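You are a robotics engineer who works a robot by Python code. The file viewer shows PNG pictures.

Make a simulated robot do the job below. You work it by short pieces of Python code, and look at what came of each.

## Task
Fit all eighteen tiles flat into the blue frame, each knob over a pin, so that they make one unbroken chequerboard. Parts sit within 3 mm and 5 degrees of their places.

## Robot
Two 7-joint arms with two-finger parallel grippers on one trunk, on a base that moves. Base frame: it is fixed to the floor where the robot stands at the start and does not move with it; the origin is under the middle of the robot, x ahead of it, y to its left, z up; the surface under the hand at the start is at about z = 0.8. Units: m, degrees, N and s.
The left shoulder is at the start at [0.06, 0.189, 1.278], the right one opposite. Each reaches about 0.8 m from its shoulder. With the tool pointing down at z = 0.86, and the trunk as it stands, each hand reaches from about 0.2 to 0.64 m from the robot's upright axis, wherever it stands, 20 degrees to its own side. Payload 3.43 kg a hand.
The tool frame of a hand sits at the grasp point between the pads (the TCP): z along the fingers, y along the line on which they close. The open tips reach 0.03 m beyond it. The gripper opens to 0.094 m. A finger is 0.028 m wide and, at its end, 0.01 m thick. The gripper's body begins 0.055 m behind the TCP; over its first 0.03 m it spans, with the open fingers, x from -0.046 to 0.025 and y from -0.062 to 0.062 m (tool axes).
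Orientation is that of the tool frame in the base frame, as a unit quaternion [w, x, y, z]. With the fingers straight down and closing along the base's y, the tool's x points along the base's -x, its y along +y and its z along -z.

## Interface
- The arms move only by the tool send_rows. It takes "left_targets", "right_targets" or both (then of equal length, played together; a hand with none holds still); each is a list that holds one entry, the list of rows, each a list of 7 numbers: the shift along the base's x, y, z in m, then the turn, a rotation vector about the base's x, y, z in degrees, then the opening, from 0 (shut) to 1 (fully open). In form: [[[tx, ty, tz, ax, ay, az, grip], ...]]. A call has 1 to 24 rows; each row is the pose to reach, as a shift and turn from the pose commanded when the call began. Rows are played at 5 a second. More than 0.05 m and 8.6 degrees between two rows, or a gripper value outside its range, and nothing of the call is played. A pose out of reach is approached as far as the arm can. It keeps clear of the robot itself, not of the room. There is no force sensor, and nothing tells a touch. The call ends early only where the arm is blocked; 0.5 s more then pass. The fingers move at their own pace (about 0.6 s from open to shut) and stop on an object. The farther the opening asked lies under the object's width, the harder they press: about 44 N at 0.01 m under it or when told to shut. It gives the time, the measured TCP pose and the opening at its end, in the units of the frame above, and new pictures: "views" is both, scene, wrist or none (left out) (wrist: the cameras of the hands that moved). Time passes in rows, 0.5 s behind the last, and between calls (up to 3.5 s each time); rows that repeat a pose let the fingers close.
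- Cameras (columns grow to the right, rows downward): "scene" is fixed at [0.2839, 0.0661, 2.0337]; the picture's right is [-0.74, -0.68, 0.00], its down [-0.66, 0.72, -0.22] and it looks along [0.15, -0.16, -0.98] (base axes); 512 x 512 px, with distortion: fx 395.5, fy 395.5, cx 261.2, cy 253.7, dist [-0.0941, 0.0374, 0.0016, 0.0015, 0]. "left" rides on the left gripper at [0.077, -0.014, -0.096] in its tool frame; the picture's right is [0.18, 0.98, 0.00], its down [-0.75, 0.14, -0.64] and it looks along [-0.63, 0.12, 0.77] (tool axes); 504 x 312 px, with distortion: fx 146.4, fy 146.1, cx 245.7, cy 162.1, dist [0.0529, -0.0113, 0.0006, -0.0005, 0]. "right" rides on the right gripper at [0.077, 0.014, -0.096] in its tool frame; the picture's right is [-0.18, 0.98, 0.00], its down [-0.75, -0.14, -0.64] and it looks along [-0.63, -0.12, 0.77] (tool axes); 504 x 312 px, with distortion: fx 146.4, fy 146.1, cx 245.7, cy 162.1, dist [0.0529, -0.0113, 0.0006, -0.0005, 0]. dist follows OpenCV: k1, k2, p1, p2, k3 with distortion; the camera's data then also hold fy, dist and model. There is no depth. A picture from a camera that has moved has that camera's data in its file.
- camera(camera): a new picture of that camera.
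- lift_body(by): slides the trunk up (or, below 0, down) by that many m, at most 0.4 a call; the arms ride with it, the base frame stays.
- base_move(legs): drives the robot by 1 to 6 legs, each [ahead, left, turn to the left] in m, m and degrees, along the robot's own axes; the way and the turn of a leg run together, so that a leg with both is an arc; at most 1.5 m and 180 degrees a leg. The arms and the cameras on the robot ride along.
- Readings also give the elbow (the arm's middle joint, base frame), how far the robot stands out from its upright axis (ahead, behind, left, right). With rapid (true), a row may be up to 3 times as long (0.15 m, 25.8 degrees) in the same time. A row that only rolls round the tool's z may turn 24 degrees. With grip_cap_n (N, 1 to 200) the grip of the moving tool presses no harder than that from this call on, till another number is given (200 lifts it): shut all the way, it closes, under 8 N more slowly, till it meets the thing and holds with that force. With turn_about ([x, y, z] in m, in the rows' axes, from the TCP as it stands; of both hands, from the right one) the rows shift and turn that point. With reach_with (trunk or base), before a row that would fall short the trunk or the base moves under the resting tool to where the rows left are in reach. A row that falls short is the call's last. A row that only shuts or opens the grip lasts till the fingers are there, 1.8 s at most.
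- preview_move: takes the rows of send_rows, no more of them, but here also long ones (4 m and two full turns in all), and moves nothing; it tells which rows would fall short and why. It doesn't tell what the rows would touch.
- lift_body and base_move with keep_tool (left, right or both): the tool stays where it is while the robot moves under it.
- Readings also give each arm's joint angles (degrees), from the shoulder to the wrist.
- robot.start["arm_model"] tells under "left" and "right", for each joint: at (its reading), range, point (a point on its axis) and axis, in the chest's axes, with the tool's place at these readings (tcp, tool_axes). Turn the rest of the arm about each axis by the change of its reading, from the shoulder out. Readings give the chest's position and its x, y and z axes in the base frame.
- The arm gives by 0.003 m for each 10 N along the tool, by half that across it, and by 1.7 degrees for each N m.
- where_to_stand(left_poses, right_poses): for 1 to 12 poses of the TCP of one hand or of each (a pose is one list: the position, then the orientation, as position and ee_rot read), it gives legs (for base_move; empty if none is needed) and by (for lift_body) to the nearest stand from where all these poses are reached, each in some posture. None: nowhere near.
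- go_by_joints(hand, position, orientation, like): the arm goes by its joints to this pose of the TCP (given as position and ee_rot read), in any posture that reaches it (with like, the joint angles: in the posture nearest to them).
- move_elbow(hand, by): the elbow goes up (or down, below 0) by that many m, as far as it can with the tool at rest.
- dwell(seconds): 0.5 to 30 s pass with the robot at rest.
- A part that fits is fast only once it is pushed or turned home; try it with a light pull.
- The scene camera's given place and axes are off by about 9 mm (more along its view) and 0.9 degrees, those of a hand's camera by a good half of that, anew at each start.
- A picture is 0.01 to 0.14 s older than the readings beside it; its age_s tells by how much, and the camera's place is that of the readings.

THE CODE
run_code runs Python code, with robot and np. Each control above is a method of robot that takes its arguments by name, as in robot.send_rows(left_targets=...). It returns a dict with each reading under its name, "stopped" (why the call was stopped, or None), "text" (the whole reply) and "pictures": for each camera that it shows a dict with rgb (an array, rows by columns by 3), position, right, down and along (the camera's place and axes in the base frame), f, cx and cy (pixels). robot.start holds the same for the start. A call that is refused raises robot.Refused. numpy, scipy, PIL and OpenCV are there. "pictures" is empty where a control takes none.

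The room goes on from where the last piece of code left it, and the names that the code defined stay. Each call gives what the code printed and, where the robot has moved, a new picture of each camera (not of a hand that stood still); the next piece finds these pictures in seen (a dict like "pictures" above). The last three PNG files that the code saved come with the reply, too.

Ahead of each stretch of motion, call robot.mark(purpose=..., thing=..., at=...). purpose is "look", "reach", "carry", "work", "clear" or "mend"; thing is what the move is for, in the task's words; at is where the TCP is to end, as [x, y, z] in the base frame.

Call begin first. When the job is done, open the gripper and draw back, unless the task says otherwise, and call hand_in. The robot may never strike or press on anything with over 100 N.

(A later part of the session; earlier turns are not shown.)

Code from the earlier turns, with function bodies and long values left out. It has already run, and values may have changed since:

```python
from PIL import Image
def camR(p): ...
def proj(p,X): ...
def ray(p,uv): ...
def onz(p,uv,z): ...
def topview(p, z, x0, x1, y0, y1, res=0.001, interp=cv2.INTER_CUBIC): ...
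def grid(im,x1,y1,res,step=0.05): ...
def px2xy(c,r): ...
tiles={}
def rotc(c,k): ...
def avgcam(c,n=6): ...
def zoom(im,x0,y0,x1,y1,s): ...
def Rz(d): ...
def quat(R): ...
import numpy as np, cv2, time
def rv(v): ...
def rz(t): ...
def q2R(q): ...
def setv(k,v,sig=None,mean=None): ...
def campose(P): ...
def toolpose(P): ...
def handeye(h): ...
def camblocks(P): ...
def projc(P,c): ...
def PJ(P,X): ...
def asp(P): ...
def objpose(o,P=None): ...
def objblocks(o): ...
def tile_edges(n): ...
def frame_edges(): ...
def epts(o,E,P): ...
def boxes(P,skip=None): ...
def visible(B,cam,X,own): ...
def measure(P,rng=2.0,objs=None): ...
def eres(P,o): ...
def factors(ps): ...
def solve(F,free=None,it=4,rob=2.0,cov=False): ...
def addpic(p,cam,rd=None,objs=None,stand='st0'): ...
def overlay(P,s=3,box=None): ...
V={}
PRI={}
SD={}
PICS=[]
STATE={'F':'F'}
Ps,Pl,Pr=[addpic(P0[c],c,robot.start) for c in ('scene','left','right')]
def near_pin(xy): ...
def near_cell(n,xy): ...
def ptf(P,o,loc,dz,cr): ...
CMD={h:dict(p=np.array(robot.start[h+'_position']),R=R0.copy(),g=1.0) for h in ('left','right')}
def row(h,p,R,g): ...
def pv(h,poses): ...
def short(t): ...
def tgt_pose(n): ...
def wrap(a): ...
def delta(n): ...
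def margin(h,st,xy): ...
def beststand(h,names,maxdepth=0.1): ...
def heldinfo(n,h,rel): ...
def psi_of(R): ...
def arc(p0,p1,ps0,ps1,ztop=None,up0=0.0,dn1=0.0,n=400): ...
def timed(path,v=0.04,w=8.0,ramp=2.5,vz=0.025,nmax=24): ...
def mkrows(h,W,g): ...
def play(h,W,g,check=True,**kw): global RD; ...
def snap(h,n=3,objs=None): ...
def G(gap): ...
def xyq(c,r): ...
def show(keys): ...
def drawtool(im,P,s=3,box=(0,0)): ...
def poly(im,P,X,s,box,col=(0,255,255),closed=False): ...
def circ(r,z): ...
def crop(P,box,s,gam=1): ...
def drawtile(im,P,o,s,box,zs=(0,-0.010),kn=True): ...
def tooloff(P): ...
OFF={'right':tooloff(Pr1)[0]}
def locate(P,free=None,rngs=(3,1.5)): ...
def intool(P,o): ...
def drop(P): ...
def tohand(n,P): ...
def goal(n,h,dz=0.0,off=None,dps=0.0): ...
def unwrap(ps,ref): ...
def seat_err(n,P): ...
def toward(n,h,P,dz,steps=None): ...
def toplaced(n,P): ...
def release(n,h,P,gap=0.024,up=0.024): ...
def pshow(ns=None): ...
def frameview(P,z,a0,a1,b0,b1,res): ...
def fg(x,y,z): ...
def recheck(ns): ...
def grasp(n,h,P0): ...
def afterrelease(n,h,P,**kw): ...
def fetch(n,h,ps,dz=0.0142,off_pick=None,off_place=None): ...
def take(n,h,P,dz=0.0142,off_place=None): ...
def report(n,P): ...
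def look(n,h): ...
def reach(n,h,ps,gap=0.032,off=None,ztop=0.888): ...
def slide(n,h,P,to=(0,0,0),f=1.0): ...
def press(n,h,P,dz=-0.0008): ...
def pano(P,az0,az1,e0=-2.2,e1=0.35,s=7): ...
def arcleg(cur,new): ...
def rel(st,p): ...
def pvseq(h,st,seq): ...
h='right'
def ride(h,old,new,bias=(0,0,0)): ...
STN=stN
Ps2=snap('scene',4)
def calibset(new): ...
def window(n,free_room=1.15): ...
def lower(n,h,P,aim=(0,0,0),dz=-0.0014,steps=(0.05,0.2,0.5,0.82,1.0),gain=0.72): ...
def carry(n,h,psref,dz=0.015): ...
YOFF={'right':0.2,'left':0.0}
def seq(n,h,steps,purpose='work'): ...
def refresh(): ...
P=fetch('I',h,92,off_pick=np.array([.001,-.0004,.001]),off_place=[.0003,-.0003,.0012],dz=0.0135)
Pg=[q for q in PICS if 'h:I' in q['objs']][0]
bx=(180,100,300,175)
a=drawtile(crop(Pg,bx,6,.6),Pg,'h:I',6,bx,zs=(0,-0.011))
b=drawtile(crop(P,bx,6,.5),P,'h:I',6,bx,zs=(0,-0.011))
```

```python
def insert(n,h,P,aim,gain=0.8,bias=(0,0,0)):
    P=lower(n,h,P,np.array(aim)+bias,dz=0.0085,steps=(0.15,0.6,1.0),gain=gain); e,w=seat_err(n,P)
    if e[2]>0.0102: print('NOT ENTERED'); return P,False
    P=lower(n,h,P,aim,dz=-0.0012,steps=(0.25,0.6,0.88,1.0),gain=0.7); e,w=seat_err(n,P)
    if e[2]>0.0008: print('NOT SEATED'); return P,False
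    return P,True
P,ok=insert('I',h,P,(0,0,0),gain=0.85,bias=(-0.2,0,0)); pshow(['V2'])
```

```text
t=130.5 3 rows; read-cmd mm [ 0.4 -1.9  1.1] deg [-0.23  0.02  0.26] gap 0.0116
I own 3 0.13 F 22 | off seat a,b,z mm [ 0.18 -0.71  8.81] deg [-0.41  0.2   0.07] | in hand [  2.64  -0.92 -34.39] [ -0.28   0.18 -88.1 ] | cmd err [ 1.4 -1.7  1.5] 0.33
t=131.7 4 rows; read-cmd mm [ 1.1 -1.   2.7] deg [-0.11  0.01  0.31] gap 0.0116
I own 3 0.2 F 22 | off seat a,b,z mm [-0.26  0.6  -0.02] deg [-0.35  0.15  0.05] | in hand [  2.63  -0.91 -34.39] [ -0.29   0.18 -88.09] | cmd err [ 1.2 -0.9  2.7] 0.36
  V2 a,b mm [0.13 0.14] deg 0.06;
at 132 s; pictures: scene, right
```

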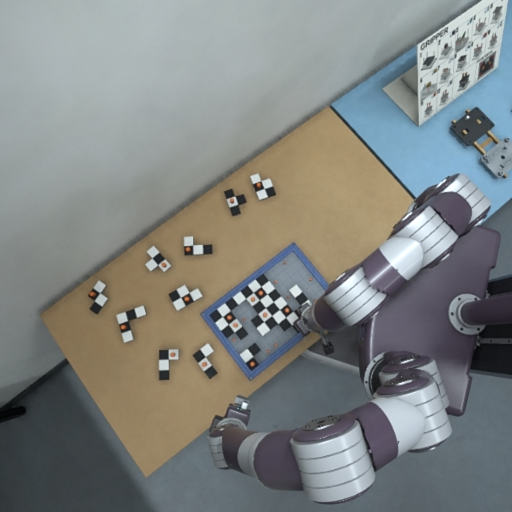

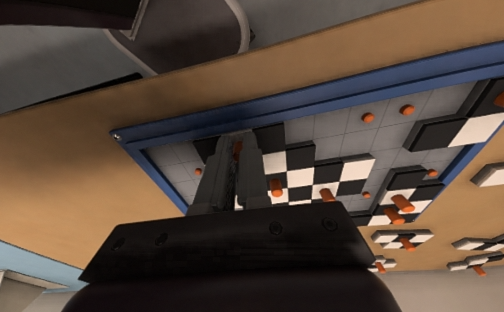

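```python
P=seq('I',h,[(0,-0.25,0.9,0),(0,-0.45,1.3,0)])
P=afterrelease('I',h,P); refresh()
```

```text
t=132.1 2 rows; read-cmd mm [ 1.3 -0.5  1.4] deg [-0.11  0.01  0.31] gap 0.0116
I own 3 0.17 F 22 | off seat a,b,z mm [-0.2   0.63 -0.03] deg [-0.35  0.18  0.08] | in hand [  2.63  -0.91 -34.39] [ -0.29   0.18 -88.1 ] | cmd err [ 1.4 -0.5  1.4] 0.39
t=133.6 4 rows; read-cmd mm [ 2.1 -1.8  1.6] deg [-0.23  0.02  0.31] gap 0.0239
released (88, 0.34) 3
  F1 a,b mm [ 0.15 -0.06] deg 0.14;  I a,b mm [-0.2   0.59] deg 0.15;  T3 a,b mm [-0.14  0.54] deg 0.61;  V2 a,b mm [0.28 0.09] deg 0.15;  P3 a,b mm [-0.02  0.53] deg -0.21;  C1 a,b mm [0.89 0.06] deg 0.24;  P4 a,b mm [0.28 0.14] deg -0.03;  C2 a,b mm [-0.43 -0.68] deg 0.09;  F2 a,b mm [0.15 0.32] deg 0.12;
at 134 s; pictures: scene, right
```

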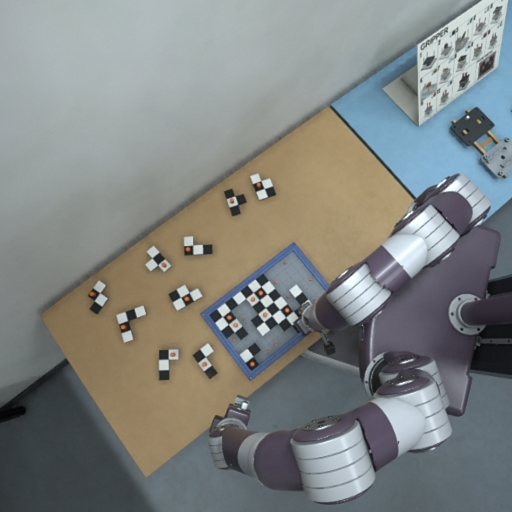

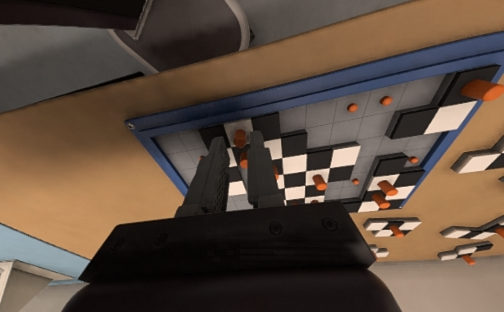

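```python
YOFF['right']=0.28
P=fetch('P2',h,10,off_pick=np.array([.0008,-.0012,.0016]),off_place=[.0012,-.001,.0012],dz=0.0135); aim=window('P2'); pshow(['V2','I'])
```

```text
scene check {'P2': (24, 0.29)}
t=138.8 16 rows; read-cmd mm [ 1.8 -1.1  1.4] deg [-0.2  -0.36  0.21] gap 0.0319
P2 fit (28, 0.44) own 15 0.38 orange True knob in tool mm [ -2.1  -0.7 -33.7] cmd err [ 2.6 -0.1  1.3]
t=140.0 1 rows; read-cmd mm [ 2.1 -1.2  1.5] deg [-0.21 -0.25  0.21] gap 0.0117
P2 held (29, 0.29) 14 [ -2.22  -0.78 -33.93] [  0.1    0.38 -37.51]
P2 aim [ 0.09 -0.04 -0.07] room {('V2', (0, 1)): 0.87, ('rim', (-1, 0)): 1.04, ('I', (0, 1)): 1.33, ('rim', (0, -1)): 0.95}
t=143.8 17 rows; read-cmd mm [ 1.5 -1.   1.3] deg [ 0.08 -0.33  0.08] gap 0.0117
P2 own 12 0.5 F 13 | off seat a,b,z mm [-0.52 -0.26 14.54] deg [ 0.    0.22 -0.13] | in hand [ -2.25  -0.72 -33.87] [  0.1    0.52 -37.41] | cmd err [ 0.5 -1.3  2.2] 0.12
P2 aim [ 0.1  -0.02 -0.08] room {('V2', (0, 1)): 0.91, ('rim', (-1, 0)): 1.03, ('I', (0, 1)): 1.3, ('rim', (0, -1)): 0.96}
  I a,b mm [-0.11  0.59] deg 0.18;  V2 a,b mm [0.11 0.13] deg 0.09;
at 144 s; pictures: scene, right
```

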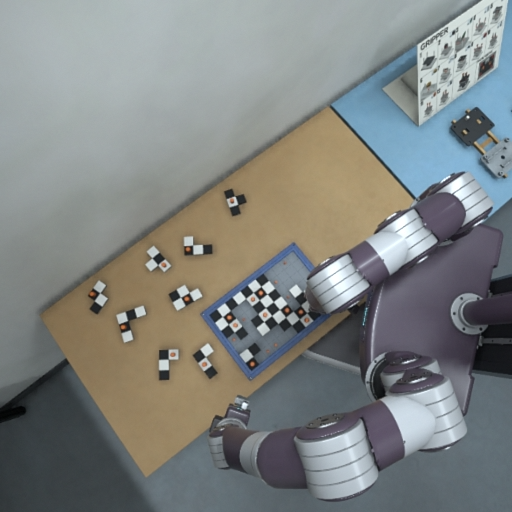

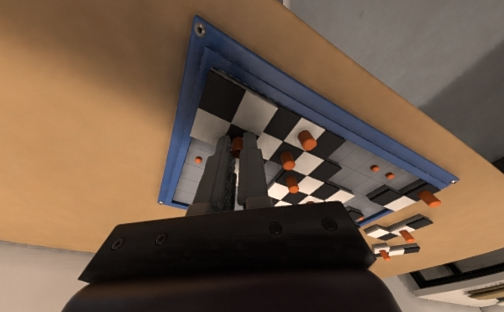

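```python
P,ok=insert('P2',h,P,(-0.15,-0.1,0),gain=0.75); pshow(['V2','I'])
```

```text
t=144.8 3 rows; read-cmd mm [ 2.7 -1.2  0.2] deg [ 0.08 -0.33 -0.02] gap 0.0117
P2 own 11 0.66 F 11 | off seat a,b,z mm [0.34 0.77 7.71] deg [ 0.02  0.23 -0.14] | in hand [ -2.24  -0.74 -33.86] [  0.1    0.54 -37.37] | cmd err [ 1.2 -0.5  1.4] -0.02
t=145.9 4 rows; read-cmd mm [ 1.2 -0.1  3.4] deg [ 0.14 -0.56  0.36] gap 0.0117
P2 own 11 0.3 F 9 | off seat a,b,z mm [-0.64  0.44  0.2 ] deg [-0.04  0.03  0.29] | in hand [ -2.17  -0.79 -33.83] [  0.09   0.56 -37.35] | cmd err [ 0.4 -0.   2.8] 0.28
  I a,b mm [-0.1   0.71] deg 0.19;  V2 a,b mm [0.2  0.36] deg 0.06;
at 146 s; pictures: scene, right
```

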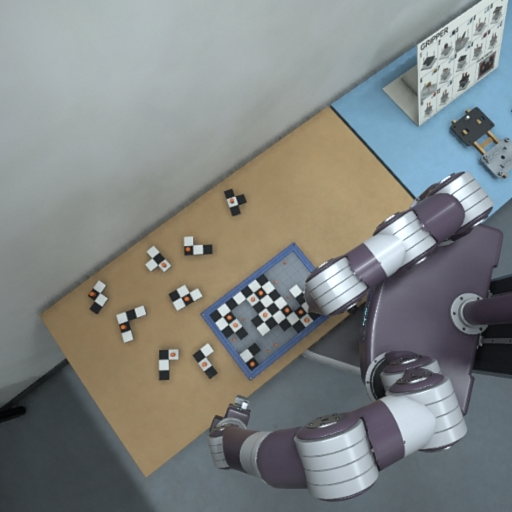

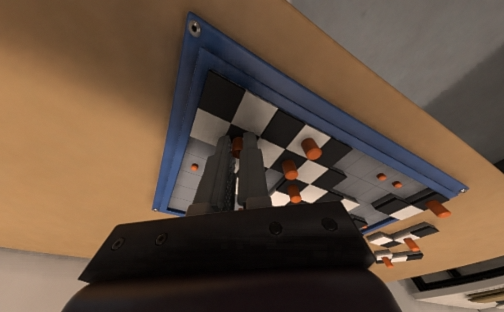

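```python
afterrelease('P2',h,P); refresh(); YOFF['right']=0.15
P=fetch('T2',h,78,off_pick=np.array([.0015,-.0006,.0014]),off_place=[.0008,-.0008,.0016],dz=0.0138); aim=window('T2'); pshow(['V2','P2'])
```

```text
t=148.0 4 rows; read-cmd mm [ 0.7 -0.5  2.2] deg [-0.33 -0.08  0.25] gap 0.0237
released (51, 0.23) 16
  P2 a,b mm [-0.51  0.25] deg 0.22;  F1 a,b mm [ 0.1 -0.1] deg 0.23;  I a,b mm [-0.09  0.54] deg 0.2;  T3 a,b mm [-0.14  0.54] deg 0.61;  V2 a,b mm [0.11 0.26] deg 0.12;  P3 a,b mm [-0.02  0.53] deg -0.21;  C1 a,b mm [0.89 0.06] deg 0.24;  P4 a,b mm [0.28 0.14] deg -0.03;  C2 a,b mm [-0.43 -0.68] deg 0.09;  F2 a,b mm [0.15 0.32] deg 0.12;
scene check {'T2': (16, 0.31)}
t=151.9 15 rows; read-cmd mm [ 3.  -2.1  1.8] deg [-0.07  0.09  0.23] gap 0.0315
T2 fit (22, 0.52) own 7 0.56 orange True knob in tool mm [  1.6   0.6 -34.2] cmd err [ 1.8 -2.2  1.6]
t=152.9 1 rows; read-cmd mm [ 3.  -2.   1.9] deg [0.02 0.16 0.23] gap 0.0116
T2 held (28, 0.3) 13 [  1.34  -1.04 -33.94] [  -0.17   -0.05 -106.79]
T2 aim [-0.04  0.08  0.02] room {('rim', (0, -1)): 1.06, ('P2', (-1, 0)): 1.11, ('P2', (0, 1)): 1.05, ('V2', (0, 1)): 1.08}
t=158.2 24 rows; read-cmd mm [-0.3 -1.6  2.7] deg [-0.32 -0.02  0.03] gap 0.0115
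T2 own 9 0.89 F 24 | off seat a,b,z mm [-0.1  -2.95 13.9 ] deg [-0.36  0.24  0.05] | in hand [  2.93  -1.44 -33.96] [  -0.31    0.12 -106.69] | cmd err [ 0.4 -1.9  1.7] 0.08
T2 aim [-0.02  0.07  0.01] room {('rim', (0, -1)): 1.06, ('P2', (-1, 0)): 1.08, ('P2', (0, 1)): 1.11, ('V2', (0, 1)): 1.0}
  P2 a,b mm [-0.5   0.31] deg 0.25;  V2 a,b mm [0.09 0.19] deg 0.1;
at 158 s; pictures: scene, right
```

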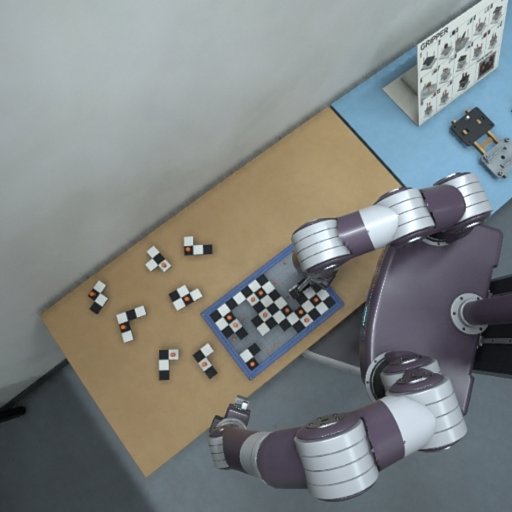

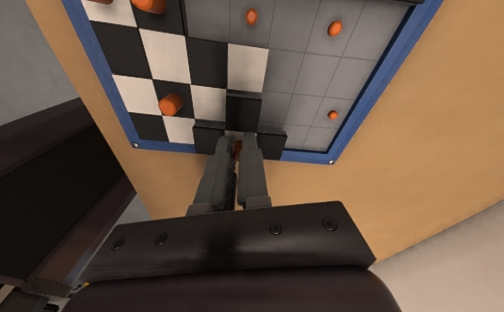

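```python
Pg=[q for q in PICS if 'h:T2' in q['objs']][0]
bx=(180,80,300,175)
a=drawtile(crop(Pg,bx,6,.5),Pg,'h:T2',6,bx,zs=(0,-0.011)); b=drawtile(crop(P,bx,6,.5),P,'h:T2',6,bx,zs=(0,-0.011))
Image.fromarray(np.hstack([a,b])).save('b.png'); print(eres(Pg,'h:T2'),eres(P,'h:T2'),P['obs']['h:T2'][:,:5])
```

```text
[ -0.2503  -0.0738   0.0365   0.0279  -4.9967  -4.5111   0.5976  -1.5961   0.1116  -0.174   -6.5356  -6.9143 -12.3749] [ 0.3242 -0.1075  0.0853 -0.2382  0.3875 -1.1643 -0.6364  2.1964  2.9136] [[ 1.5  -0.19  1.    0.    2.  ]
 [ 1.5   0.19  1.    0.    2.  ]
 [-1.5   0.19 -1.    0.    2.  ]
 [-1.5  -0.19 -1.    0.    2.  ]
 [ 0.5  -1.19  1.    0.    2.  ]
 [ 0.5  -0.81  1.    0.    2.  ]
 [-0.5  -1.19 -1.    0.    2.  ]
 [-0.19 -1.5   0.   -1.    4.  ]
 [ 0.19 -1.5   0.   -1.    4.  ]]
at 158 s; pictures: b.png
```

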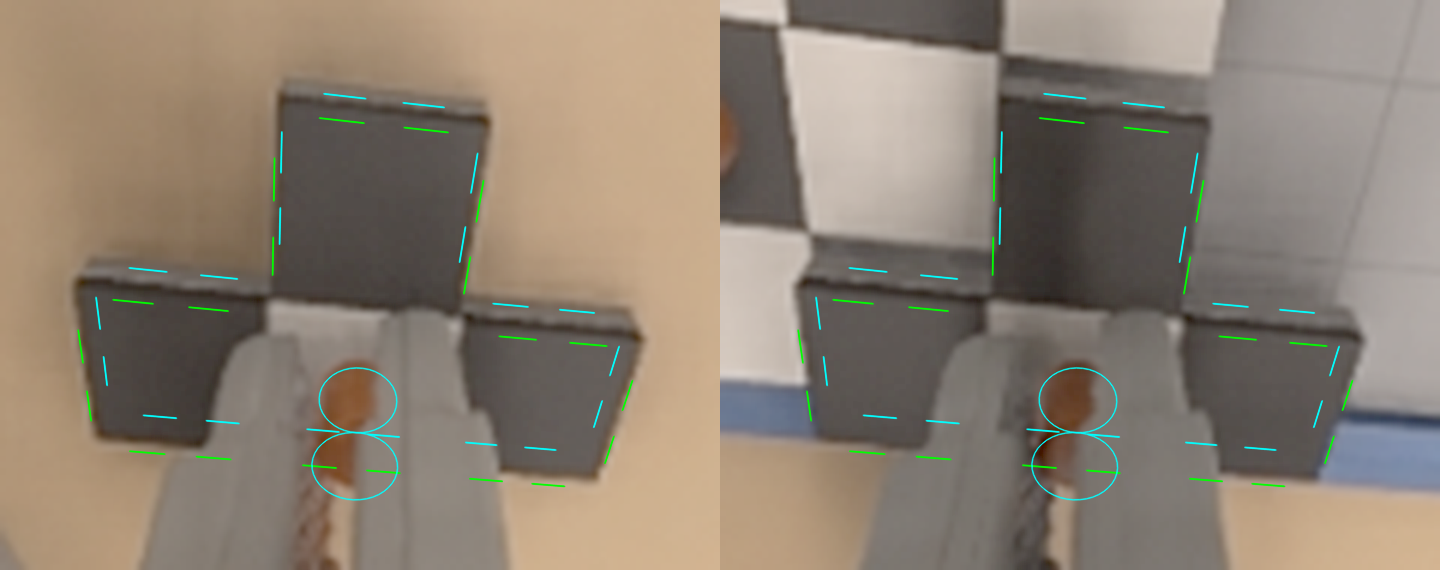

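```python
def locate(P,free=None,rngs=(3,1.5,1.2),keep4=False):
    for i,rng in enumerate(rngs):
        measure(P,rng)
        if not keep4:
            for o in list(P['obs']):
                if o[0]=='h':
                    measure(P,1.2,[o])
                    if o in P['obs']:
                        O=P['obs'][o]; O=O[O[:,4]!=4]
                        if len(O): P['obs'][o]=O
                        else: del P['obs'][o]
        fr={P['id']}|(set(free or []) if (i>0 or keep4) else {k for k in (free or []) if k[:2]=='st'})
        s=solve(factors([P]),free=fr,rob=4 if rng>2 else 2,it=3)
    return s,{o:len(v) for o,v in P['obs'].items()}
def tighten(n): PRI[STATE[n]]=(V[STATE[n]].copy(),np.array([.003,.003,.004,.00012,.00012,.00012]))
def grasp(n,h,P0):
    c=CMD[h]; r=play(h,np.array([np.r_[c['p'],c['psi']]]),0.0,grip_cap_n=30)
    assert 0.009<r[h+'_finger_gap']<0.015
    tohand(n,P0); o=STATE[n]; V[o][4]=YH[h]; PRI[o]=(V[o].copy(),np.array([.005,.005,.03,.002,.0007,.0007])); P=snap(h); s=locate(P,[o],keep4=True); v=V[o]
    print(n,'held',s[0],s[1].get(o),np.abs(eres(P,o)).max().round(1),(v[3:]*1e3).round(2),np.degrees(v[:3]).round(2),'sd',(SD[o][3:]*1e3).round(2),np.degrees(SD[o][2]).round(2)); tighten(n); return P
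def take(n,h,P,dz=0.0142,off_place=None):
    d=delta(n); Pg=grasp(n,h,P)
    if off_place is not None: OFF[h]=np.array(off_place)
    carry(n,h,CMD[h]['psi']+d,dz=dz); return look(n,h)
YH={'right':-0.0009,'left':0.0}
o='h:T2'; setv(o,[np.radians(-.17),np.radians(-.05),np.radians(-106.79),.00134,-.00104,-.03394]); tighten('T2')
locate(P,[o]+[x for x in STATE.values() if x[0]=='p']); report('T2',P); aim=window('T2')
```

```text
T2 own 8 0.3 F 25 | off seat a,b,z mm [-0.14 -1.31 13.93] deg [-0.47  0.03 -0.08] | in hand [  1.35  -1.01 -33.93] [  -0.15   -0.05 -106.82] | cmd err [ 0.4 -1.9  1.7] 0.08
T2 aim [-0.02  0.07  0.01] room {('rim', (0, -1)): 1.06, ('P2', (-1, 0)): 1.08, ('P2', (0, 1)): 1.11, ('V2', (0, 1)): 1.0}
at 158 s; pictures: none, as the robot has not moved
```

```python
P,ok=insert('T2',h,P,(-0.1,0.0,0),gain=0.7); pshow(['V2','P2'])
```

```text
t=159.1 3 rows; read-cmd mm [ 0.4 -1.   2.3] deg [-0.32 -0.02 -0.03] gap 0.0115
T2 own 8 1.04 F 26 | off seat a,b,z mm [ 1.26 -0.28  9.39] deg [-0.47  0.09  0.11] | in hand [  1.35  -1.01 -33.92] [  -0.13   -0.03 -106.71] | cmd err [ 1.8 -2.   2.6] 0.1
t=160.1 4 rows; read-cmd mm [ 1.9 -1.3  3.5] deg [-0.24 -0.1   0.05] gap 0.0115
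T2 own 4 0.28 F 26 | off seat a,b,z mm [ 0.44 -0.37  0.19] deg [-0.17  0.04 -0.04] | in hand [  1.35  -1.   -33.93] [  -0.16   -0.05 -106.81] | cmd err [ 1.8 -2.5  4. ] 0.13
  P2 a,b mm [-0.47  0.28] deg 0.18;  V2 a,b mm [0.03 0.23] deg 0.02;
at 160 s; pictures: scene, right
```

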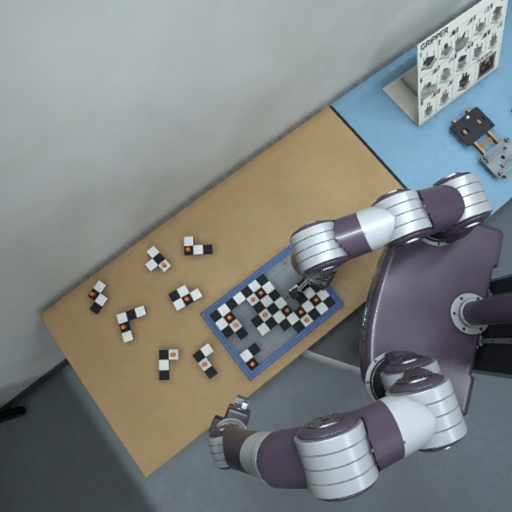

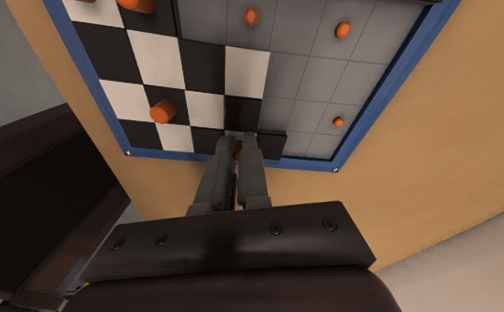

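```python
afterrelease('T2',h,P); refresh()
def unrel(st,p): return np.r_[Rz(st[2])[:2,:2]@np.array(p[:2])+st[:2],p[2]]
def pvseq(h,st,seq):
    rows=[]
    for p,ps in seq: rows.append([*map(float,unrel(STN,rel(st,p))-CMD[h]['p']),0.,0.,float(ps-st[2]+STN[2]-CMD[h]['psi']),1.])
    return short(robot.preview_move(**{h+'_targets':[rows]})['text'])
PS={'V1':-20,'L1':0,'L3':30,'P1':-17,'L2':-46,'T1':85,'S':-100}
for stB in (np.array([0.075,0.225,-38.]),np.array([0.07,0.25,-45.])):
  print(stB)
  for n,ps in PS.items():
    a=np.r_[V['t:'+n][:2],.845]; b=np.r_[tgt_pose(n)[0][:2],.853]; d=delta(n); up=[0,0,.06]
    print(' ',n,round(margin('left',stB,a),3),round(margin('left',stB,b),3),pvseq('left',stB,[(np.array([.5,.2,.92]),-30),(a+up,ps),(a,ps),(a+up,ps),((a+b)/2+up,ps+d/2),(b+up,ps+d),(b,ps+d)]))
```

```text
t=161.8 4 rows; read-cmd mm [ 0.7 -1.5  1.9] deg [-0.4  -0.11  0.05] gap 0.0236
released (70, 0.28) 7
  T2 a,b mm [ 0.54 -0.47] deg 0.04;  P2 a,b mm [-0.46  0.3 ] deg 0.19;  F1 a,b mm [ 0.1 -0.1] deg 0.23;  I a,b mm [-0.09  0.66] deg 0.26;  T3 a,b mm [-0.09  0.49] deg 0.57;  V2 a,b mm [0.02 0.14] deg 0.09;  P3 a,b mm [-0.02  0.53] deg -0.21;  C1 a,b mm [ 0.83 -0.04] deg 0.23;  P4 a,b mm [0.28 0.14] deg -0.03;  C2 a,b mm [-0.43 -0.68] deg 0.09;  F2 a,b mm [0.15 0.32] deg 0.12;
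[  0.075   0.225 -38.   ]
  V1 0.161 0.119 ('6, 7', 'the arm would meet the other arm', '0.172', '7.0')
  L1 0.035 0.097 ('5, 6, 7', 'the arm would meet the other arm', '0.005', '1.0')
  L3 0.013 0.029 ('5, 6, 7', 'the arm would meet the other arm', '0.075', '17.0')
  P1 0.189 0.126 ('6, 7', 'the arm would meet the other arm', '0.035', '16.0')
  L2 0.056 0.071 ('7', 'the arm would meet the other arm', '0.01', '0.0')
  T1 0.066 0.035 ('6, 7', 'the arm would meet the other arm', '0.164', '36.0')
  S 0.027 0.021 ('6, 7', 'the arm would meet the other arm', '0.139', '39.0')
[  0.07   0.25 -45.  ]
  V1 0.13 0.116 ('6, 7', 'the arm would meet the other arm', '0.139', '5.0')
  L1 0.038 0.095 ('6, 7', 'the arm would meet the other arm', '0.105', '12.0')
  L3 0.011 0.027 ('5, 6, 7', 'the arm would meet the other arm', '0.057', '13.0')
  P1 0.193 0.14 ('6, 7', 'the arm would meet the other arm', '0.005', '2.0')
  L2 0.043 0.08 ok
  T1 0.071 0.059 ('6, 7', 'the arm would meet the other arm', '0.131', '29.0')
  S 0.034 0.042 ('6, 7', 'the arm would meet the other arm', '0.119', '33.0')
at 162 s; pictures: scene, right
```

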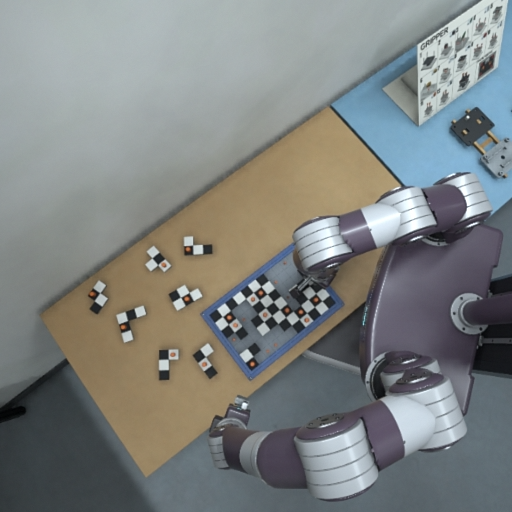

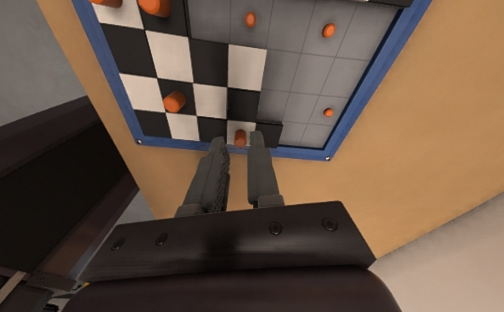

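```python
def g_(im,g=.55): return (255*(im/255.)**g).astype(np.uint8)
Pl3=snap('left',4); print(locate(Pl3))
a=grid(g_(topview(asp(Pl3),0.0,-0.35,1.0,-0.3,1.05,0.002)),1.0,1.05,0.002,0.1)
b=grid(g_(topview(asp(Pl),0.0,-0.35,1.0,-0.3,1.05,0.002)),1.0,1.05,0.002,0.1)
Image.fromarray(np.hstack([a,b])).save('a.png')
PI=[q for q in PICS if 'h:I' in q['objs']][1]
def relview(P,z,st,res=0.0015):
    q=asp(P); x,y=np.meshgrid(np.arange(.45,-.35,-res),np.arange(.45,-.45,-res),indexing='ij')
    X=np.stack([x,y,np.full(x.shape,z)],-1)@Rz(st[2]).T+[st[0],st[1],0]; uv=proj(q,X).astype(np.float32)
    return grid(g_(cv2.remap(P['rgb'],uv[...,0],uv[...,1],cv2.INTER_CUBIC)),.45,.45,res,0.1)
Image.fromarray(np.hstack([relview(PI,0.15,STN),relview(Ps2,0.15,STN),relview(Pl3,0.15,STN)])).save('b.png')
```

```text
((187, 0.41), {'F': 35, 't:L1': 14, 't:P1': 7, 't:L2': 18, 't:L3': 10, 'p:F1': 15, 'p:T3': 17, 'p:V2': 3, 'p:P3': 16, 'p:C1': 8, 'p:P4': 18, 'p:C2': 12, 'p:F2': 14})
at 162 s; pictures: a.png, b.png
```

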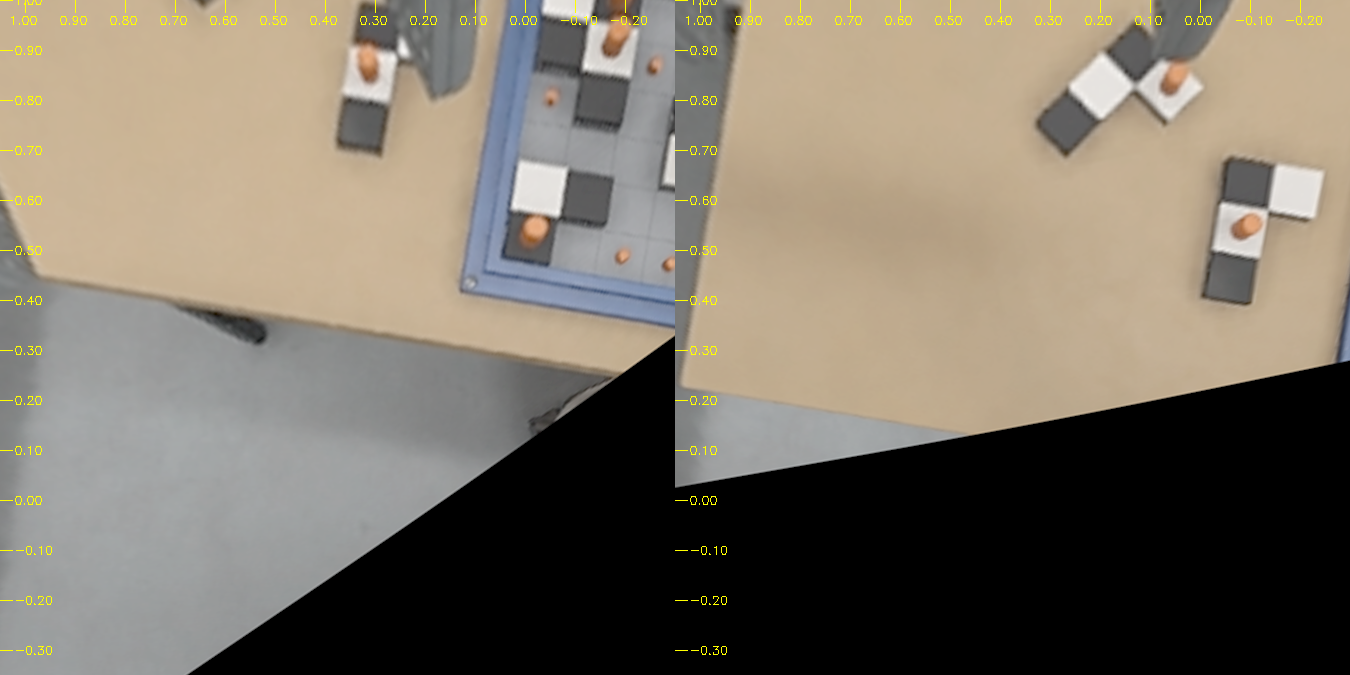

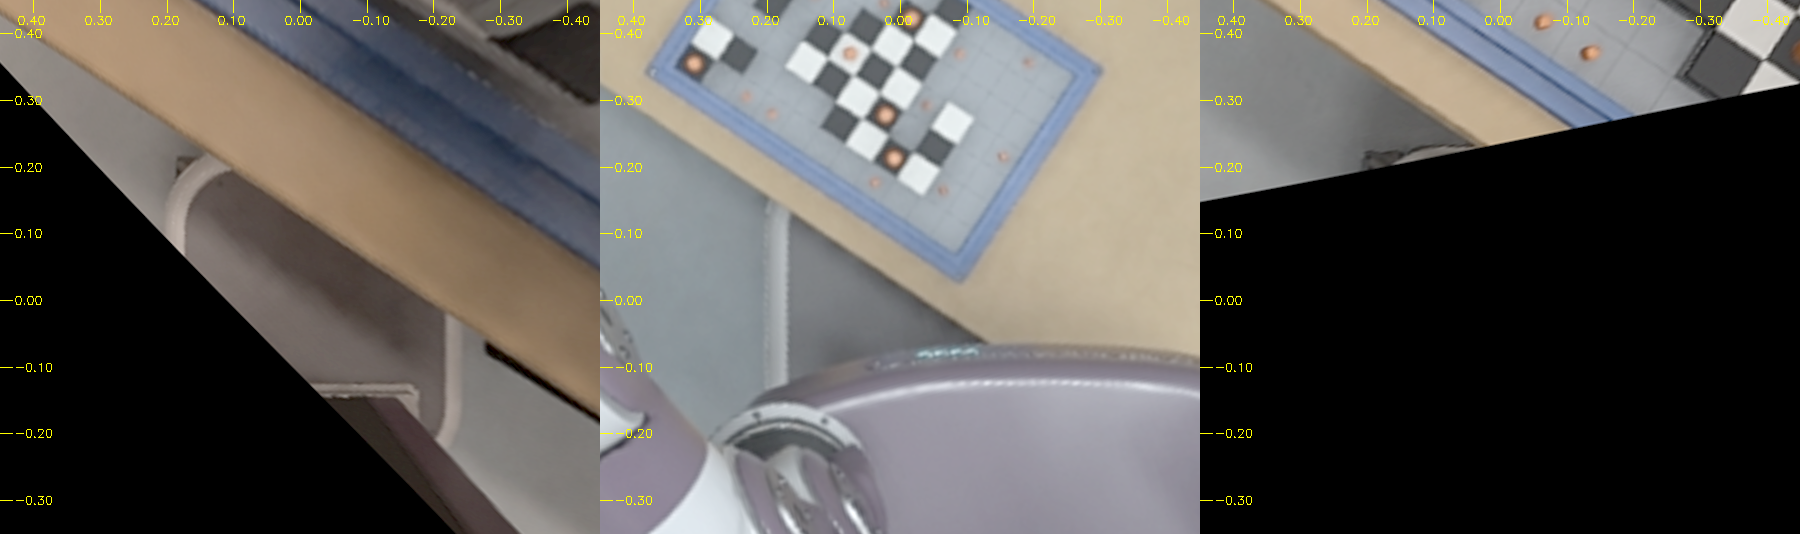

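```python
h='right'; p1=unrel(STN,np.array([0.27,-0.42,1.02]))
robot.mark(purpose='clear',thing='right hand, away from the blue frame',at=[float(x) for x in p1])
W=timed(arc(CMD[h]['p'],p1,CMD[h]['psi'],STN[2]-60,up0=0.02,ztop=0.95),v=0.045,w=8.2,vz=0.03)
play(h,W,np.linspace(CMD[h]['g'],1,len(W)+1)[1:])
for stB in (np.array([0.07,0.24,-42.]),np.array([0.062,0.255,-46.])):
  print(stB)
  for n,ps in PS.items():
    a=np.r_[V['t:'+n][:2],.845]; b=np.r_[tgt_pose(n)[0][:2],.853]; d=delta(n); up=[0,0,.06]
    print(' ',n,round(margin('left',stB,a),3),round(margin('left',stB,b),3),pvseq('left',stB,[(np.array([.5,.2,.92]),-30),(a+up,ps),(a,ps),(a+up,ps),((a+b)/2+up,ps+d/2),(b+up,ps+d),(b,ps+d)]))
```

```text
t=165.7 14 rows; read-cmd mm [2.7 1.3 2.3] deg [-0.14 -0.07  0.12] gap 0.0936
[  0.07   0.24 -42.  ]
  V1 0.145 0.117 ok
  L1 0.035 0.094 ok
  L3 0.014 0.027 ok
  P1 0.189 0.136 ok
  L2 0.051 0.078 ok
  T1 0.067 0.051 ok
  S 0.029 0.035 ok
[  0.062   0.255 -46.   ]
  V1 0.131 0.114 ok
  L1 0.032 0.091 ok
  L3 0.016 0.024 ok
  P1 0.187 0.147 ok
  L2 0.047 0.088 ok
  T1 0.064 0.069 ok
  S 0.028 0.051 ok
at 166 s; pictures: scene, right
```

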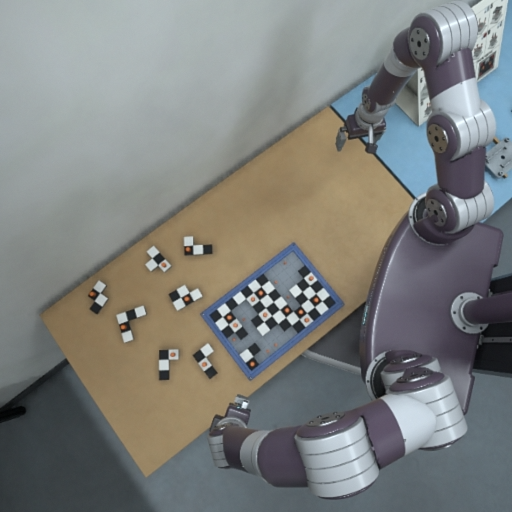

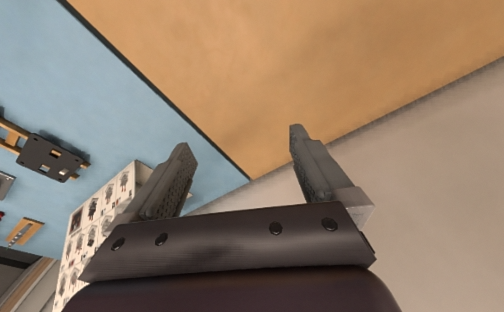

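```python
stB=np.array([0.066,0.248,-44.]); leg=arcleg(STN,stB); print(leg)
robot.mark(purpose='reach',thing='V-shaped tile on the left, by its knob',at=[float(V['t:V1'][0]),float(V['t:V1'][1]),0.845])
RD=robot.base_move(legs=[leg]); print(RD['text'])
```

```text
[-0.06041094901501568, 0.5337896274297564, -68.242897816811]
time: 169.2
left_position: [0.594, 0.2987, 1.0775]
left_ee_rot: [-0.001, 0.368, 0.93, 0.002]
left_finger_gap: 0.0941
left_joint angles: [34.5, 17.5, 37.8, 96.2, -0.1, 28.6, -34.4]
left_elbow: [0.4359, 0.3206, 1.5035]
right_position: [-0.02, -0.2347, 1.0202]
right_ee_rot: [0.001, 0.782, 0.623, -0.001]
right_finger_gap: 0.0936
right_joint angles: [47.6, 42.5, 3.4, 127.6, 0.4, 6.2, 11.9]
right_elbow: [-0.0185, -0.1693, 1.4968]
trunk travel left (down, up): [-0.862, 0.128]
robot x, y, heading: [0.068, 0.2564, -43.0]
stands out: [0.411, 0.233, 0.452, 0.47]
chest position: [0.0679, 0.2549, 1.2904]
chest axes: [[0.7296, -0.6839, -0.0015], [0.6839, 0.7296, 0.0012], [0.0003, -0.0019, 1.0]]
cut short: leg 1
at 169 s; pictures: scene, right, left
```

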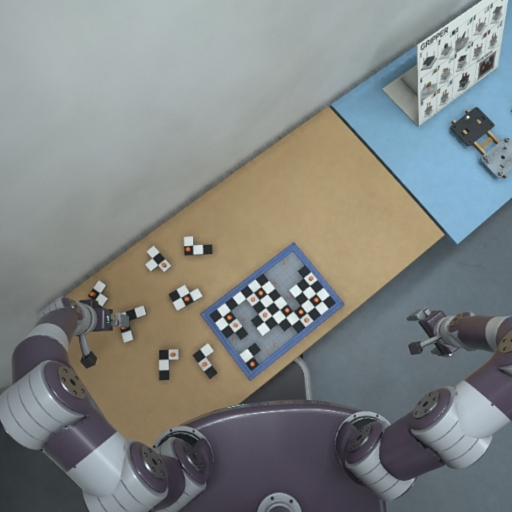

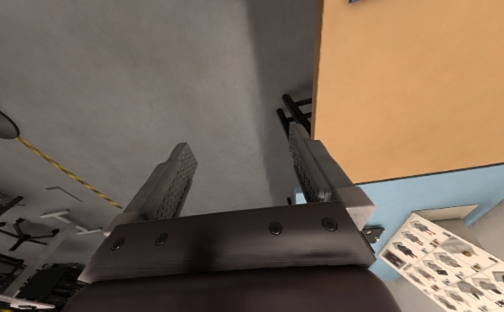

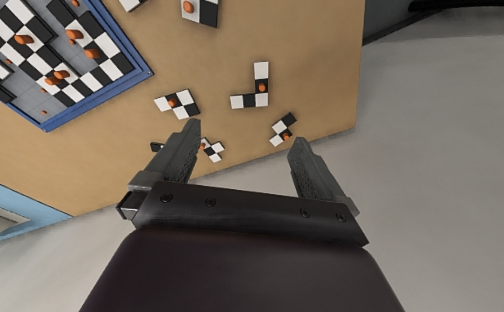

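```python
print({k:v for k,v in RD.items() if k in('stopped','cut short')})
setv('st2',np.zeros(3),[.001,.001,.002]); STAND='st2'
hd=np.degrees(np.arctan2(RD['chest axes'][0][1],RD['chest axes'][0][0])); stN=np.array([0.068-0.0007,0.2564+0.0008,hd]); print(stN)
for h_ in CMD: ride(h_,STN,stN)
STN=stN
Pl4=snap('left',4); Ps3=snap('scene',4)
print(locate(Pl4,['st2']),tooloff(Pl4)); measure(Ps3,1.5)
print({o:(len(v),round(float(np.abs(eres(Ps3,o)).mean()),2)) for o,v in Ps3['obs'].items()})
def loosen_h():
    for o in list(PRI):
        if o[:2]=='h:': PRI[o]=(np.r_[0,0,V[o][2],V[o][3],V[o][4],V[o][5]],np.array([.005,.005,.05,.002,.001,.002]))
def globalfit(new):
    CS=calibset(new); loosen_h(); print(len(CS),solve(factors(CS),it=2))
    for Q in new: measure(Q,1.2)
    print(solve(factors(CS),it=2))
for Q in PICS:
    for o in list(Q['obs']):
        if o=='h:T2': del Q['obs'][o]
globalfit([Pl3,Pl4,Ps3]); refresh()
show(['he_right','he_left','st1','st2','zt','zf','thick','F']); pshow(); print(tooloff(Pl4))
bx=(100,100,380,230); Image.fromarray(drawtool(overlay(Pl4,5,bx),Pl4,5,np.array(bx))).save('c.png')
```

```text
{'stopped': None, 'cut short': 'leg 1'}
[  0.0673   0.2572 -43.1482]
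((205, 0.53), {'F': 20, 't:S': 18, 't:V1': 28, 't:T1': 21, 't:L1': 2, 't:P1': 24, 't:L2': 6, 't:L3': 1, 'p:F1': 7, 'p:T3': 22, 'p:V2': 1, 'p:P3': 18, 'p:C1': 9, 'p:P4': 18, 'p:F2': 10}) (array([ 0.0004, -0.0014,  0.0006]), array([0.0551, 0.1822, 0.0308]))
{'F': (69, 0.2), 't:S': (18, 0.52), 't:V1': (22, 0.86), 't:T1': (22, 0.25), 't:L1': (20, 0.49), 't:P1': (28, 0.24), 't:L2': (22, 0.46), 't:L3': (24, 0.16), 'p:T2': (12, 0.31), 'p:P2': (24, 0.56), 'p:F1': (22, 0.41), 'p:I': (8, 0.49), 'p:T3': (24, 0.42), 'p:V2': (24, 0.56), 'p:P3': (16, 0.27), 'p:C1': (10, 0.48), 'p:P4': (20, 0.36), 'p:C2': (10, 0.2), 'p:F2': (18, 0.4)}
64 (6001, 0.33)
(6002, 0.33)
he_right [-0.0071 -0.0005  0.0026 -0.0003  0.0063  0.0066] [0.0003 0.0004 0.0004 0.0001 0.0001 0.0007]
he_left [ 0.0126  0.0033  0.0048  0.0046 -0.0034 -0.005 ] [0.0011 0.0011 0.0011 0.0005 0.0004 0.0008]
st1 [-0.0002 -0.0001  0.0001] [0.0002 0.0002 0.0005]
st2 [ 0.0001 -0.0001 -0.0003] [0.0006 0.0007 0.0012]
zt [0.8105] [0.0007]
zf [0.8077] [0.0007]
thick [0.011] [0.0001]
F [ 0.2045 -0.1619 -0.1652] [0.0001 0.0001 0.0005]
  T2 a,b mm [ 0.58 -0.5 ] deg 0.03;  P2 a,b mm [-0.37  0.24] deg 0.2;  F1 a,b mm [ 0.12 -0.11] deg 0.32;  I a,b mm [0.19 0.62] deg 0.26;  T3 a,b mm [-0.13  0.53] deg 0.56;  V2 a,b mm [0.12 0.23] deg 0.06;  P3 a,b mm [-0.15  0.47] deg -0.11;  C1 a,b mm [0.67 0.11] deg 0.24;  P4 a,b mm [0.19 0.16] deg 0.05;  C2 a,b mm [-0.53 -0.63] deg 0.06;  F2 a,b mm [0.08 0.27] deg -0.07;
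(array([ 0.0005, -0.0012,  0.0008]), array([0.0665, 0.1602, 0.0593]))
at 169 s; pictures: c.png
```

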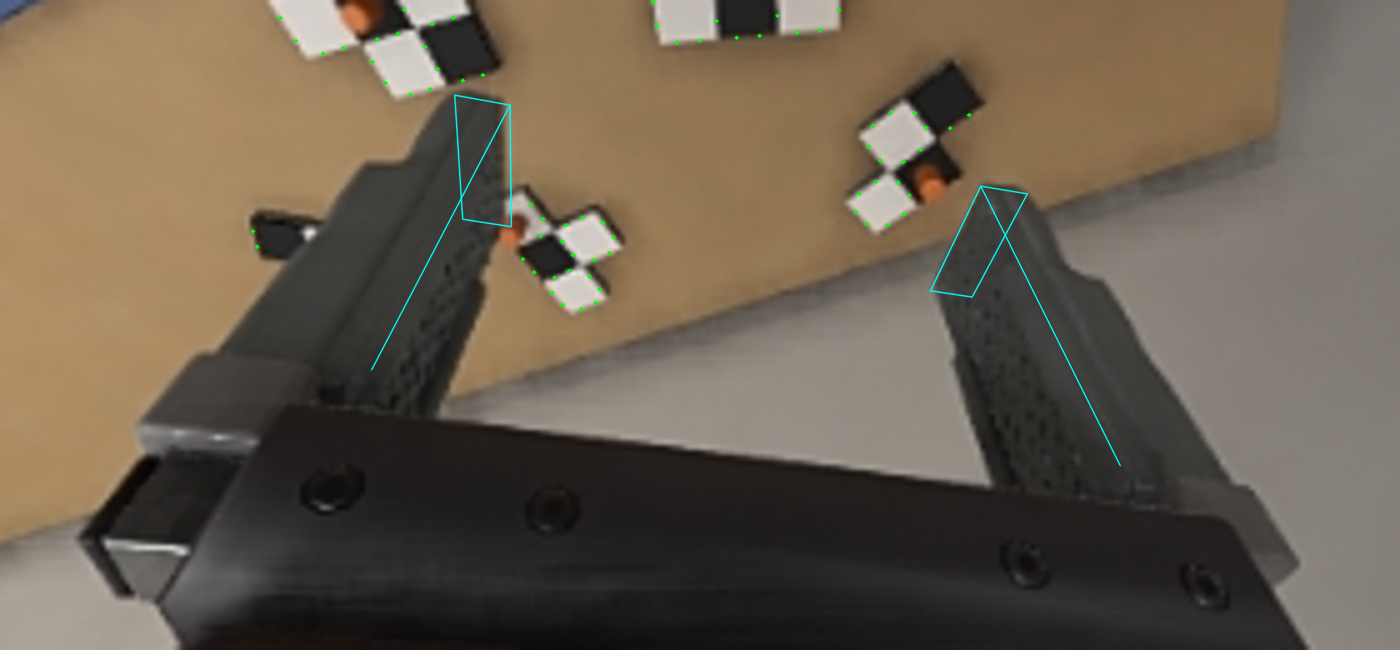

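```python
h='left'; OFF[h]=np.array([.0005,-.0012,.0008]); YH['left']=-0.0003
P=fetch('V1',h,-20,off_pick=np.array([.0005,-.0012,.0006]),off_place=[.0005,-.0012,.0008],dz=0.0145); aim=window('V1'); pshow(['V2','F1','P4','T2'])
```

```text
scene check {'V1': (22, 0.39)}
t=173.2 15 rows; read-cmd mm [-0.3  1.7  2.9] deg [ 0.13  0.09 -0.04] gap 0.0318
V1 fit (39, 0.37) own 19 0.24 orange True knob in tool mm [  0.7  -1.1 -35.6] cmd err [0.3 0.1 2.2]
t=174.3 1 rows; read-cmd mm [-0.5  2.   2.9] deg [ 0.27  0.19 -0.04] gap 0.0121
V1 held (39, 0.44) 19 0.8 [  1.06  -0.6  -35.8 ] [ 0.09 -0.16 -7.54] sd [0.17 0.07 0.31] 0.12
V1 aim [0.3  0.13 0.12] room {('F1', (0, 1)): 0.57, ('V2', (0, -1)): 0.59, ('V2', (-1, 0)): 0.96, ('P4', (0, 1)): 0.72, ('T2', (-1, 0)): 0.63, ('T2', (0, -1)): 1.46}
t=179.1 19 rows; read-cmd mm [-1.8  2.5  1.1] deg [ 0.34 -0.12 -0.26] gap 0.0121
V1 own 16 0.37 F 31 | off seat a,b,z mm [-1.71  3.61 15.68] deg [ 0.34 -0.05  0.01] | in hand [  1.1   -0.61 -35.79] [ 0.16 -0.11 -7.52] | cmd err [-0.9  2.5  2. ] -0.13
V1 aim [0.26 0.05 0.12] room {('F1', (0, 1)): 0.6, ('V2', (0, -1)): 0.62, ('V2', (-1, 0)): 0.97, ('P4', (0, 1)): 0.78, ('T2', (-1, 0)): 0.67, ('T2', (0, -1)): 1.36}
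  T2 a,b mm [ 0.47 -0.47] deg -0.01;  F1 a,b mm [ 0.02 -0.17] deg 0.29;  V2 a,b mm [0.07 0.13] deg 0.06;  P4 a,b mm [0.24 0.14] deg 0.06;
at 179 s; pictures: scene, left
```

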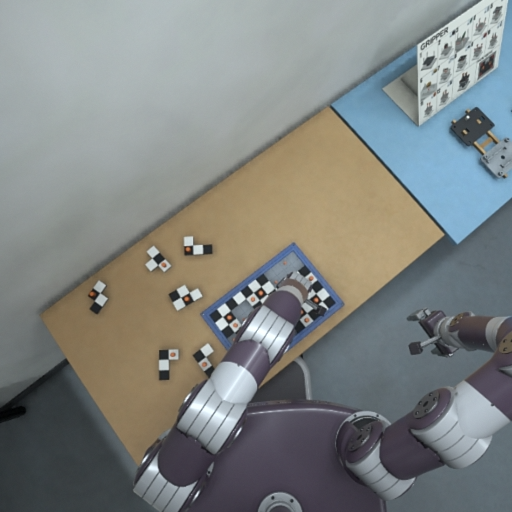

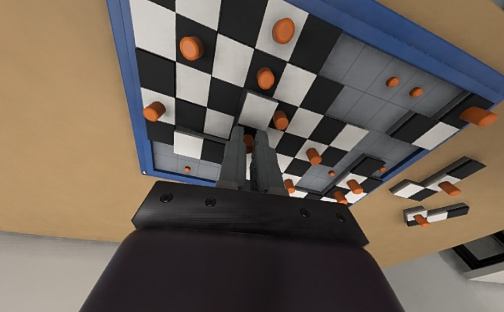

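```python
P=lower('V1',h,P,aim+[0.15,0,0],dz=0.0125,steps=(0.3,0.7,1.0),gain=0.85)
```

```text
t=180.1 3 rows; read-cmd mm [-0.8  1.5  1.2] deg [ 0.34 -0.12 -0.36] gap 0.0121
V1 own 16 0.39 F 30 | off seat a,b,z mm [ 1.13  0.13 12.36] deg [ 0.37 -0.06  0.01] | in hand [  1.1   -0.62 -35.79] [ 0.17 -0.1  -7.51] | cmd err [-0.   1.8  1.8] -0.23
at 180 s; pictures: scene, left
```

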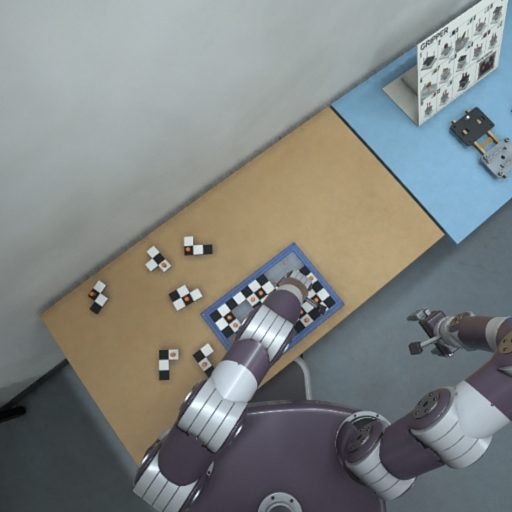

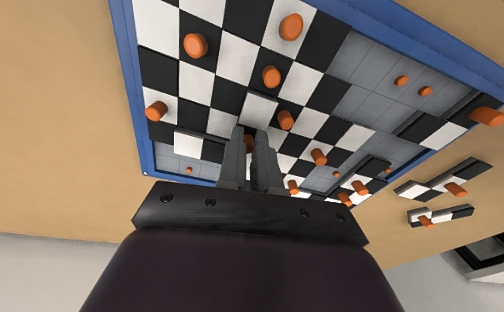

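```python
def finish(n,h,P,aim,gain=0.7,dz=-0.0012):
    e,w=seat_err(n,P)
    if e[2]>0.0102: print('NOT ENTERED'); return P,False
    P=lower(n,h,P,aim,dz=dz,steps=(0.25,0.6,0.88,1.0),gain=gain); e,w=seat_err(n,P)
    if e[2]>0.0008: print('NOT SEATED'); return P,False
    return P,True
P=lower('V1',h,P,aim,dz=0.0088,steps=(0.5,1.0),gain=0.0)
P,ok=finish('V1',h,P,(0.0,0.0,0.0)); pshow(['V2','F1','P4','T2'])
```

```text
t=180.8 2 rows; read-cmd mm [-0.5  1.   0.6] deg [ 0.34 -0.12 -0.36] gap 0.0121
V1 own 16 0.35 F 25 | off seat a,b,z mm [1.36 0.21 9.02] deg [ 0.35 -0.02 -0.  ] | in hand [  1.11  -0.61 -35.79] [ 0.16 -0.1  -7.54] | cmd err [0.3 1.9 2. ] -0.22
t=181.7 4 rows; read-cmd mm [0.8 1.8 2.6] deg [ 0.23 -0.   -0.36] gap 0.0121
V1 own 16 0.21 F 22 | off seat a,b,z mm [0.51 0.19 0.01] deg [ 0.17  0.01 -0.13] | in hand [  1.13  -0.59 -35.78] [ 0.1  -0.12 -7.64] | cmd err [0.4 2.  3.3] -0.25
  T2 a,b mm [ 0.44 -0.43] deg 0.03;  F1 a,b mm [-0.02  0.22] deg 0.14;  V2 a,b mm [0.05 0.15] deg 0.04;  P4 a,b mm [0.17 0.16] deg 0.06;
at 182 s; pictures: scene, left
```

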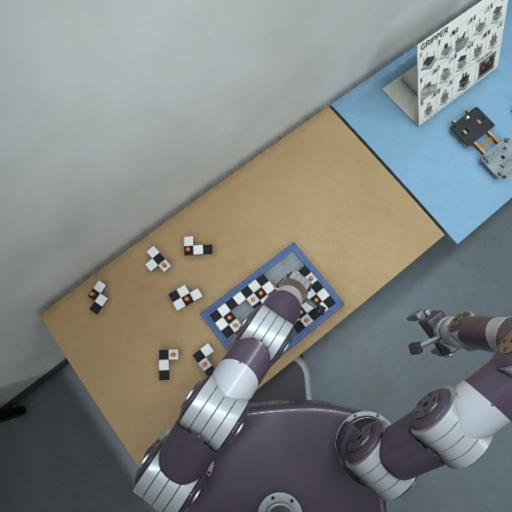

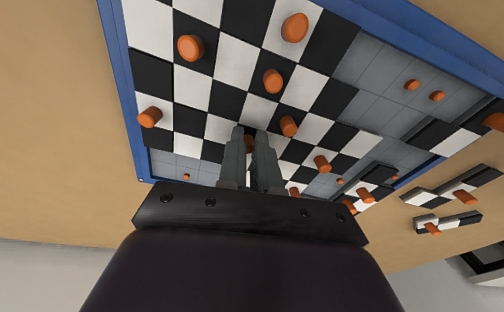

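```python
afterrelease('V1',h,P); refresh(); YOFF['left']=-0.2; YH['left']=-0.0006
P=fetch('L1',h,0,off_pick=np.array([.0002,.001,.0016]),off_place=[-.0001,.0019,.0018],dz=0.0138); aim=window('L1'); pshow(['V1','P4'])
```

```text
t=183.2 4 rows; read-cmd mm [-0.4  0.3  0.7] deg [0.35 0.11 0.22] gap 0.0237
released (174, 0.32) 18
  V1 a,b mm [0.56 0.22] deg -0.22;  T2 a,b mm [ 0.47 -0.57] deg 0.06;  P2 a,b mm [-0.56  0.22] deg 0.21;  F1 a,b mm [-0.01  0.26] deg 0.13;  I a,b mm [-0.12  0.53] deg 0.32;  T3 a,b mm [-0.13  0.53] deg 0.56;  V2 a,b mm [0.05 0.18] deg 0.06;  P3 a,b mm [-0.15  0.3 ] deg -0.1;  C1 a,b mm [0.62 0.  ] deg 0.2;  P4 a,b mm [0.16 0.  ] deg 0.04;  C2 a,b mm [-0.54 -0.81] deg 0.07;  F2 a,b mm [0.05 0.17] deg 0.06;
scene check {'L1': (20, 0.42)}
t=186.8 13 rows; read-cmd mm [0.2 1.4 1.6] deg [-0.11  0.    0.  ] gap 0.0311
L1 fit (46, 0.57) own 10 0.38 orange True knob in tool mm [ -0.2  -0.8 -34. ] cmd err [0.4 1.9 1.6]
t=188.0 1 rows; read-cmd mm [0.6 1.4 1.6] deg [ 0.23  0.   -0.11] gap 0.0116
L1 held (51, 0.38) 12 0.6 [  0.07  -0.51 -33.91] [  0.1    0.03 -43.62] sd [0.15 0.12 0.35] 0.21
L1 aim [ 0.4  -0.16 -0.05] room {('V1', (-1, 0)): 0.59, ('P4', (0, 1)): 0.94, ('rim', (1, 0)): 0.59}
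t=191.3 14 rows; read-cmd mm [-1.7  2.9  0.7] deg [ 0.04  0.25 -0.12] gap 0.0116
L1 own 11 0.39 F 23 | off seat a,b,z mm [-0.57 -0.15 12.87] deg [-0.08  0.35  0.17] | in hand [  0.07  -0.52 -33.91] [  0.07   0.06 -43.65] | cmd err [-0.9  2.1  0.9] 0.04
L1 aim [ 0.42 -0.13 -0.06] room {('V1', (-1, 0)): 0.56, ('P4', (0, 1)): 0.96, ('rim', (1, 0)): 0.56}
  V1 a,b mm [0.62 0.11] deg -0.24;  P4 a,b mm [0.08 0.05] deg 0.02;
at 191 s; pictures: scene, left
```

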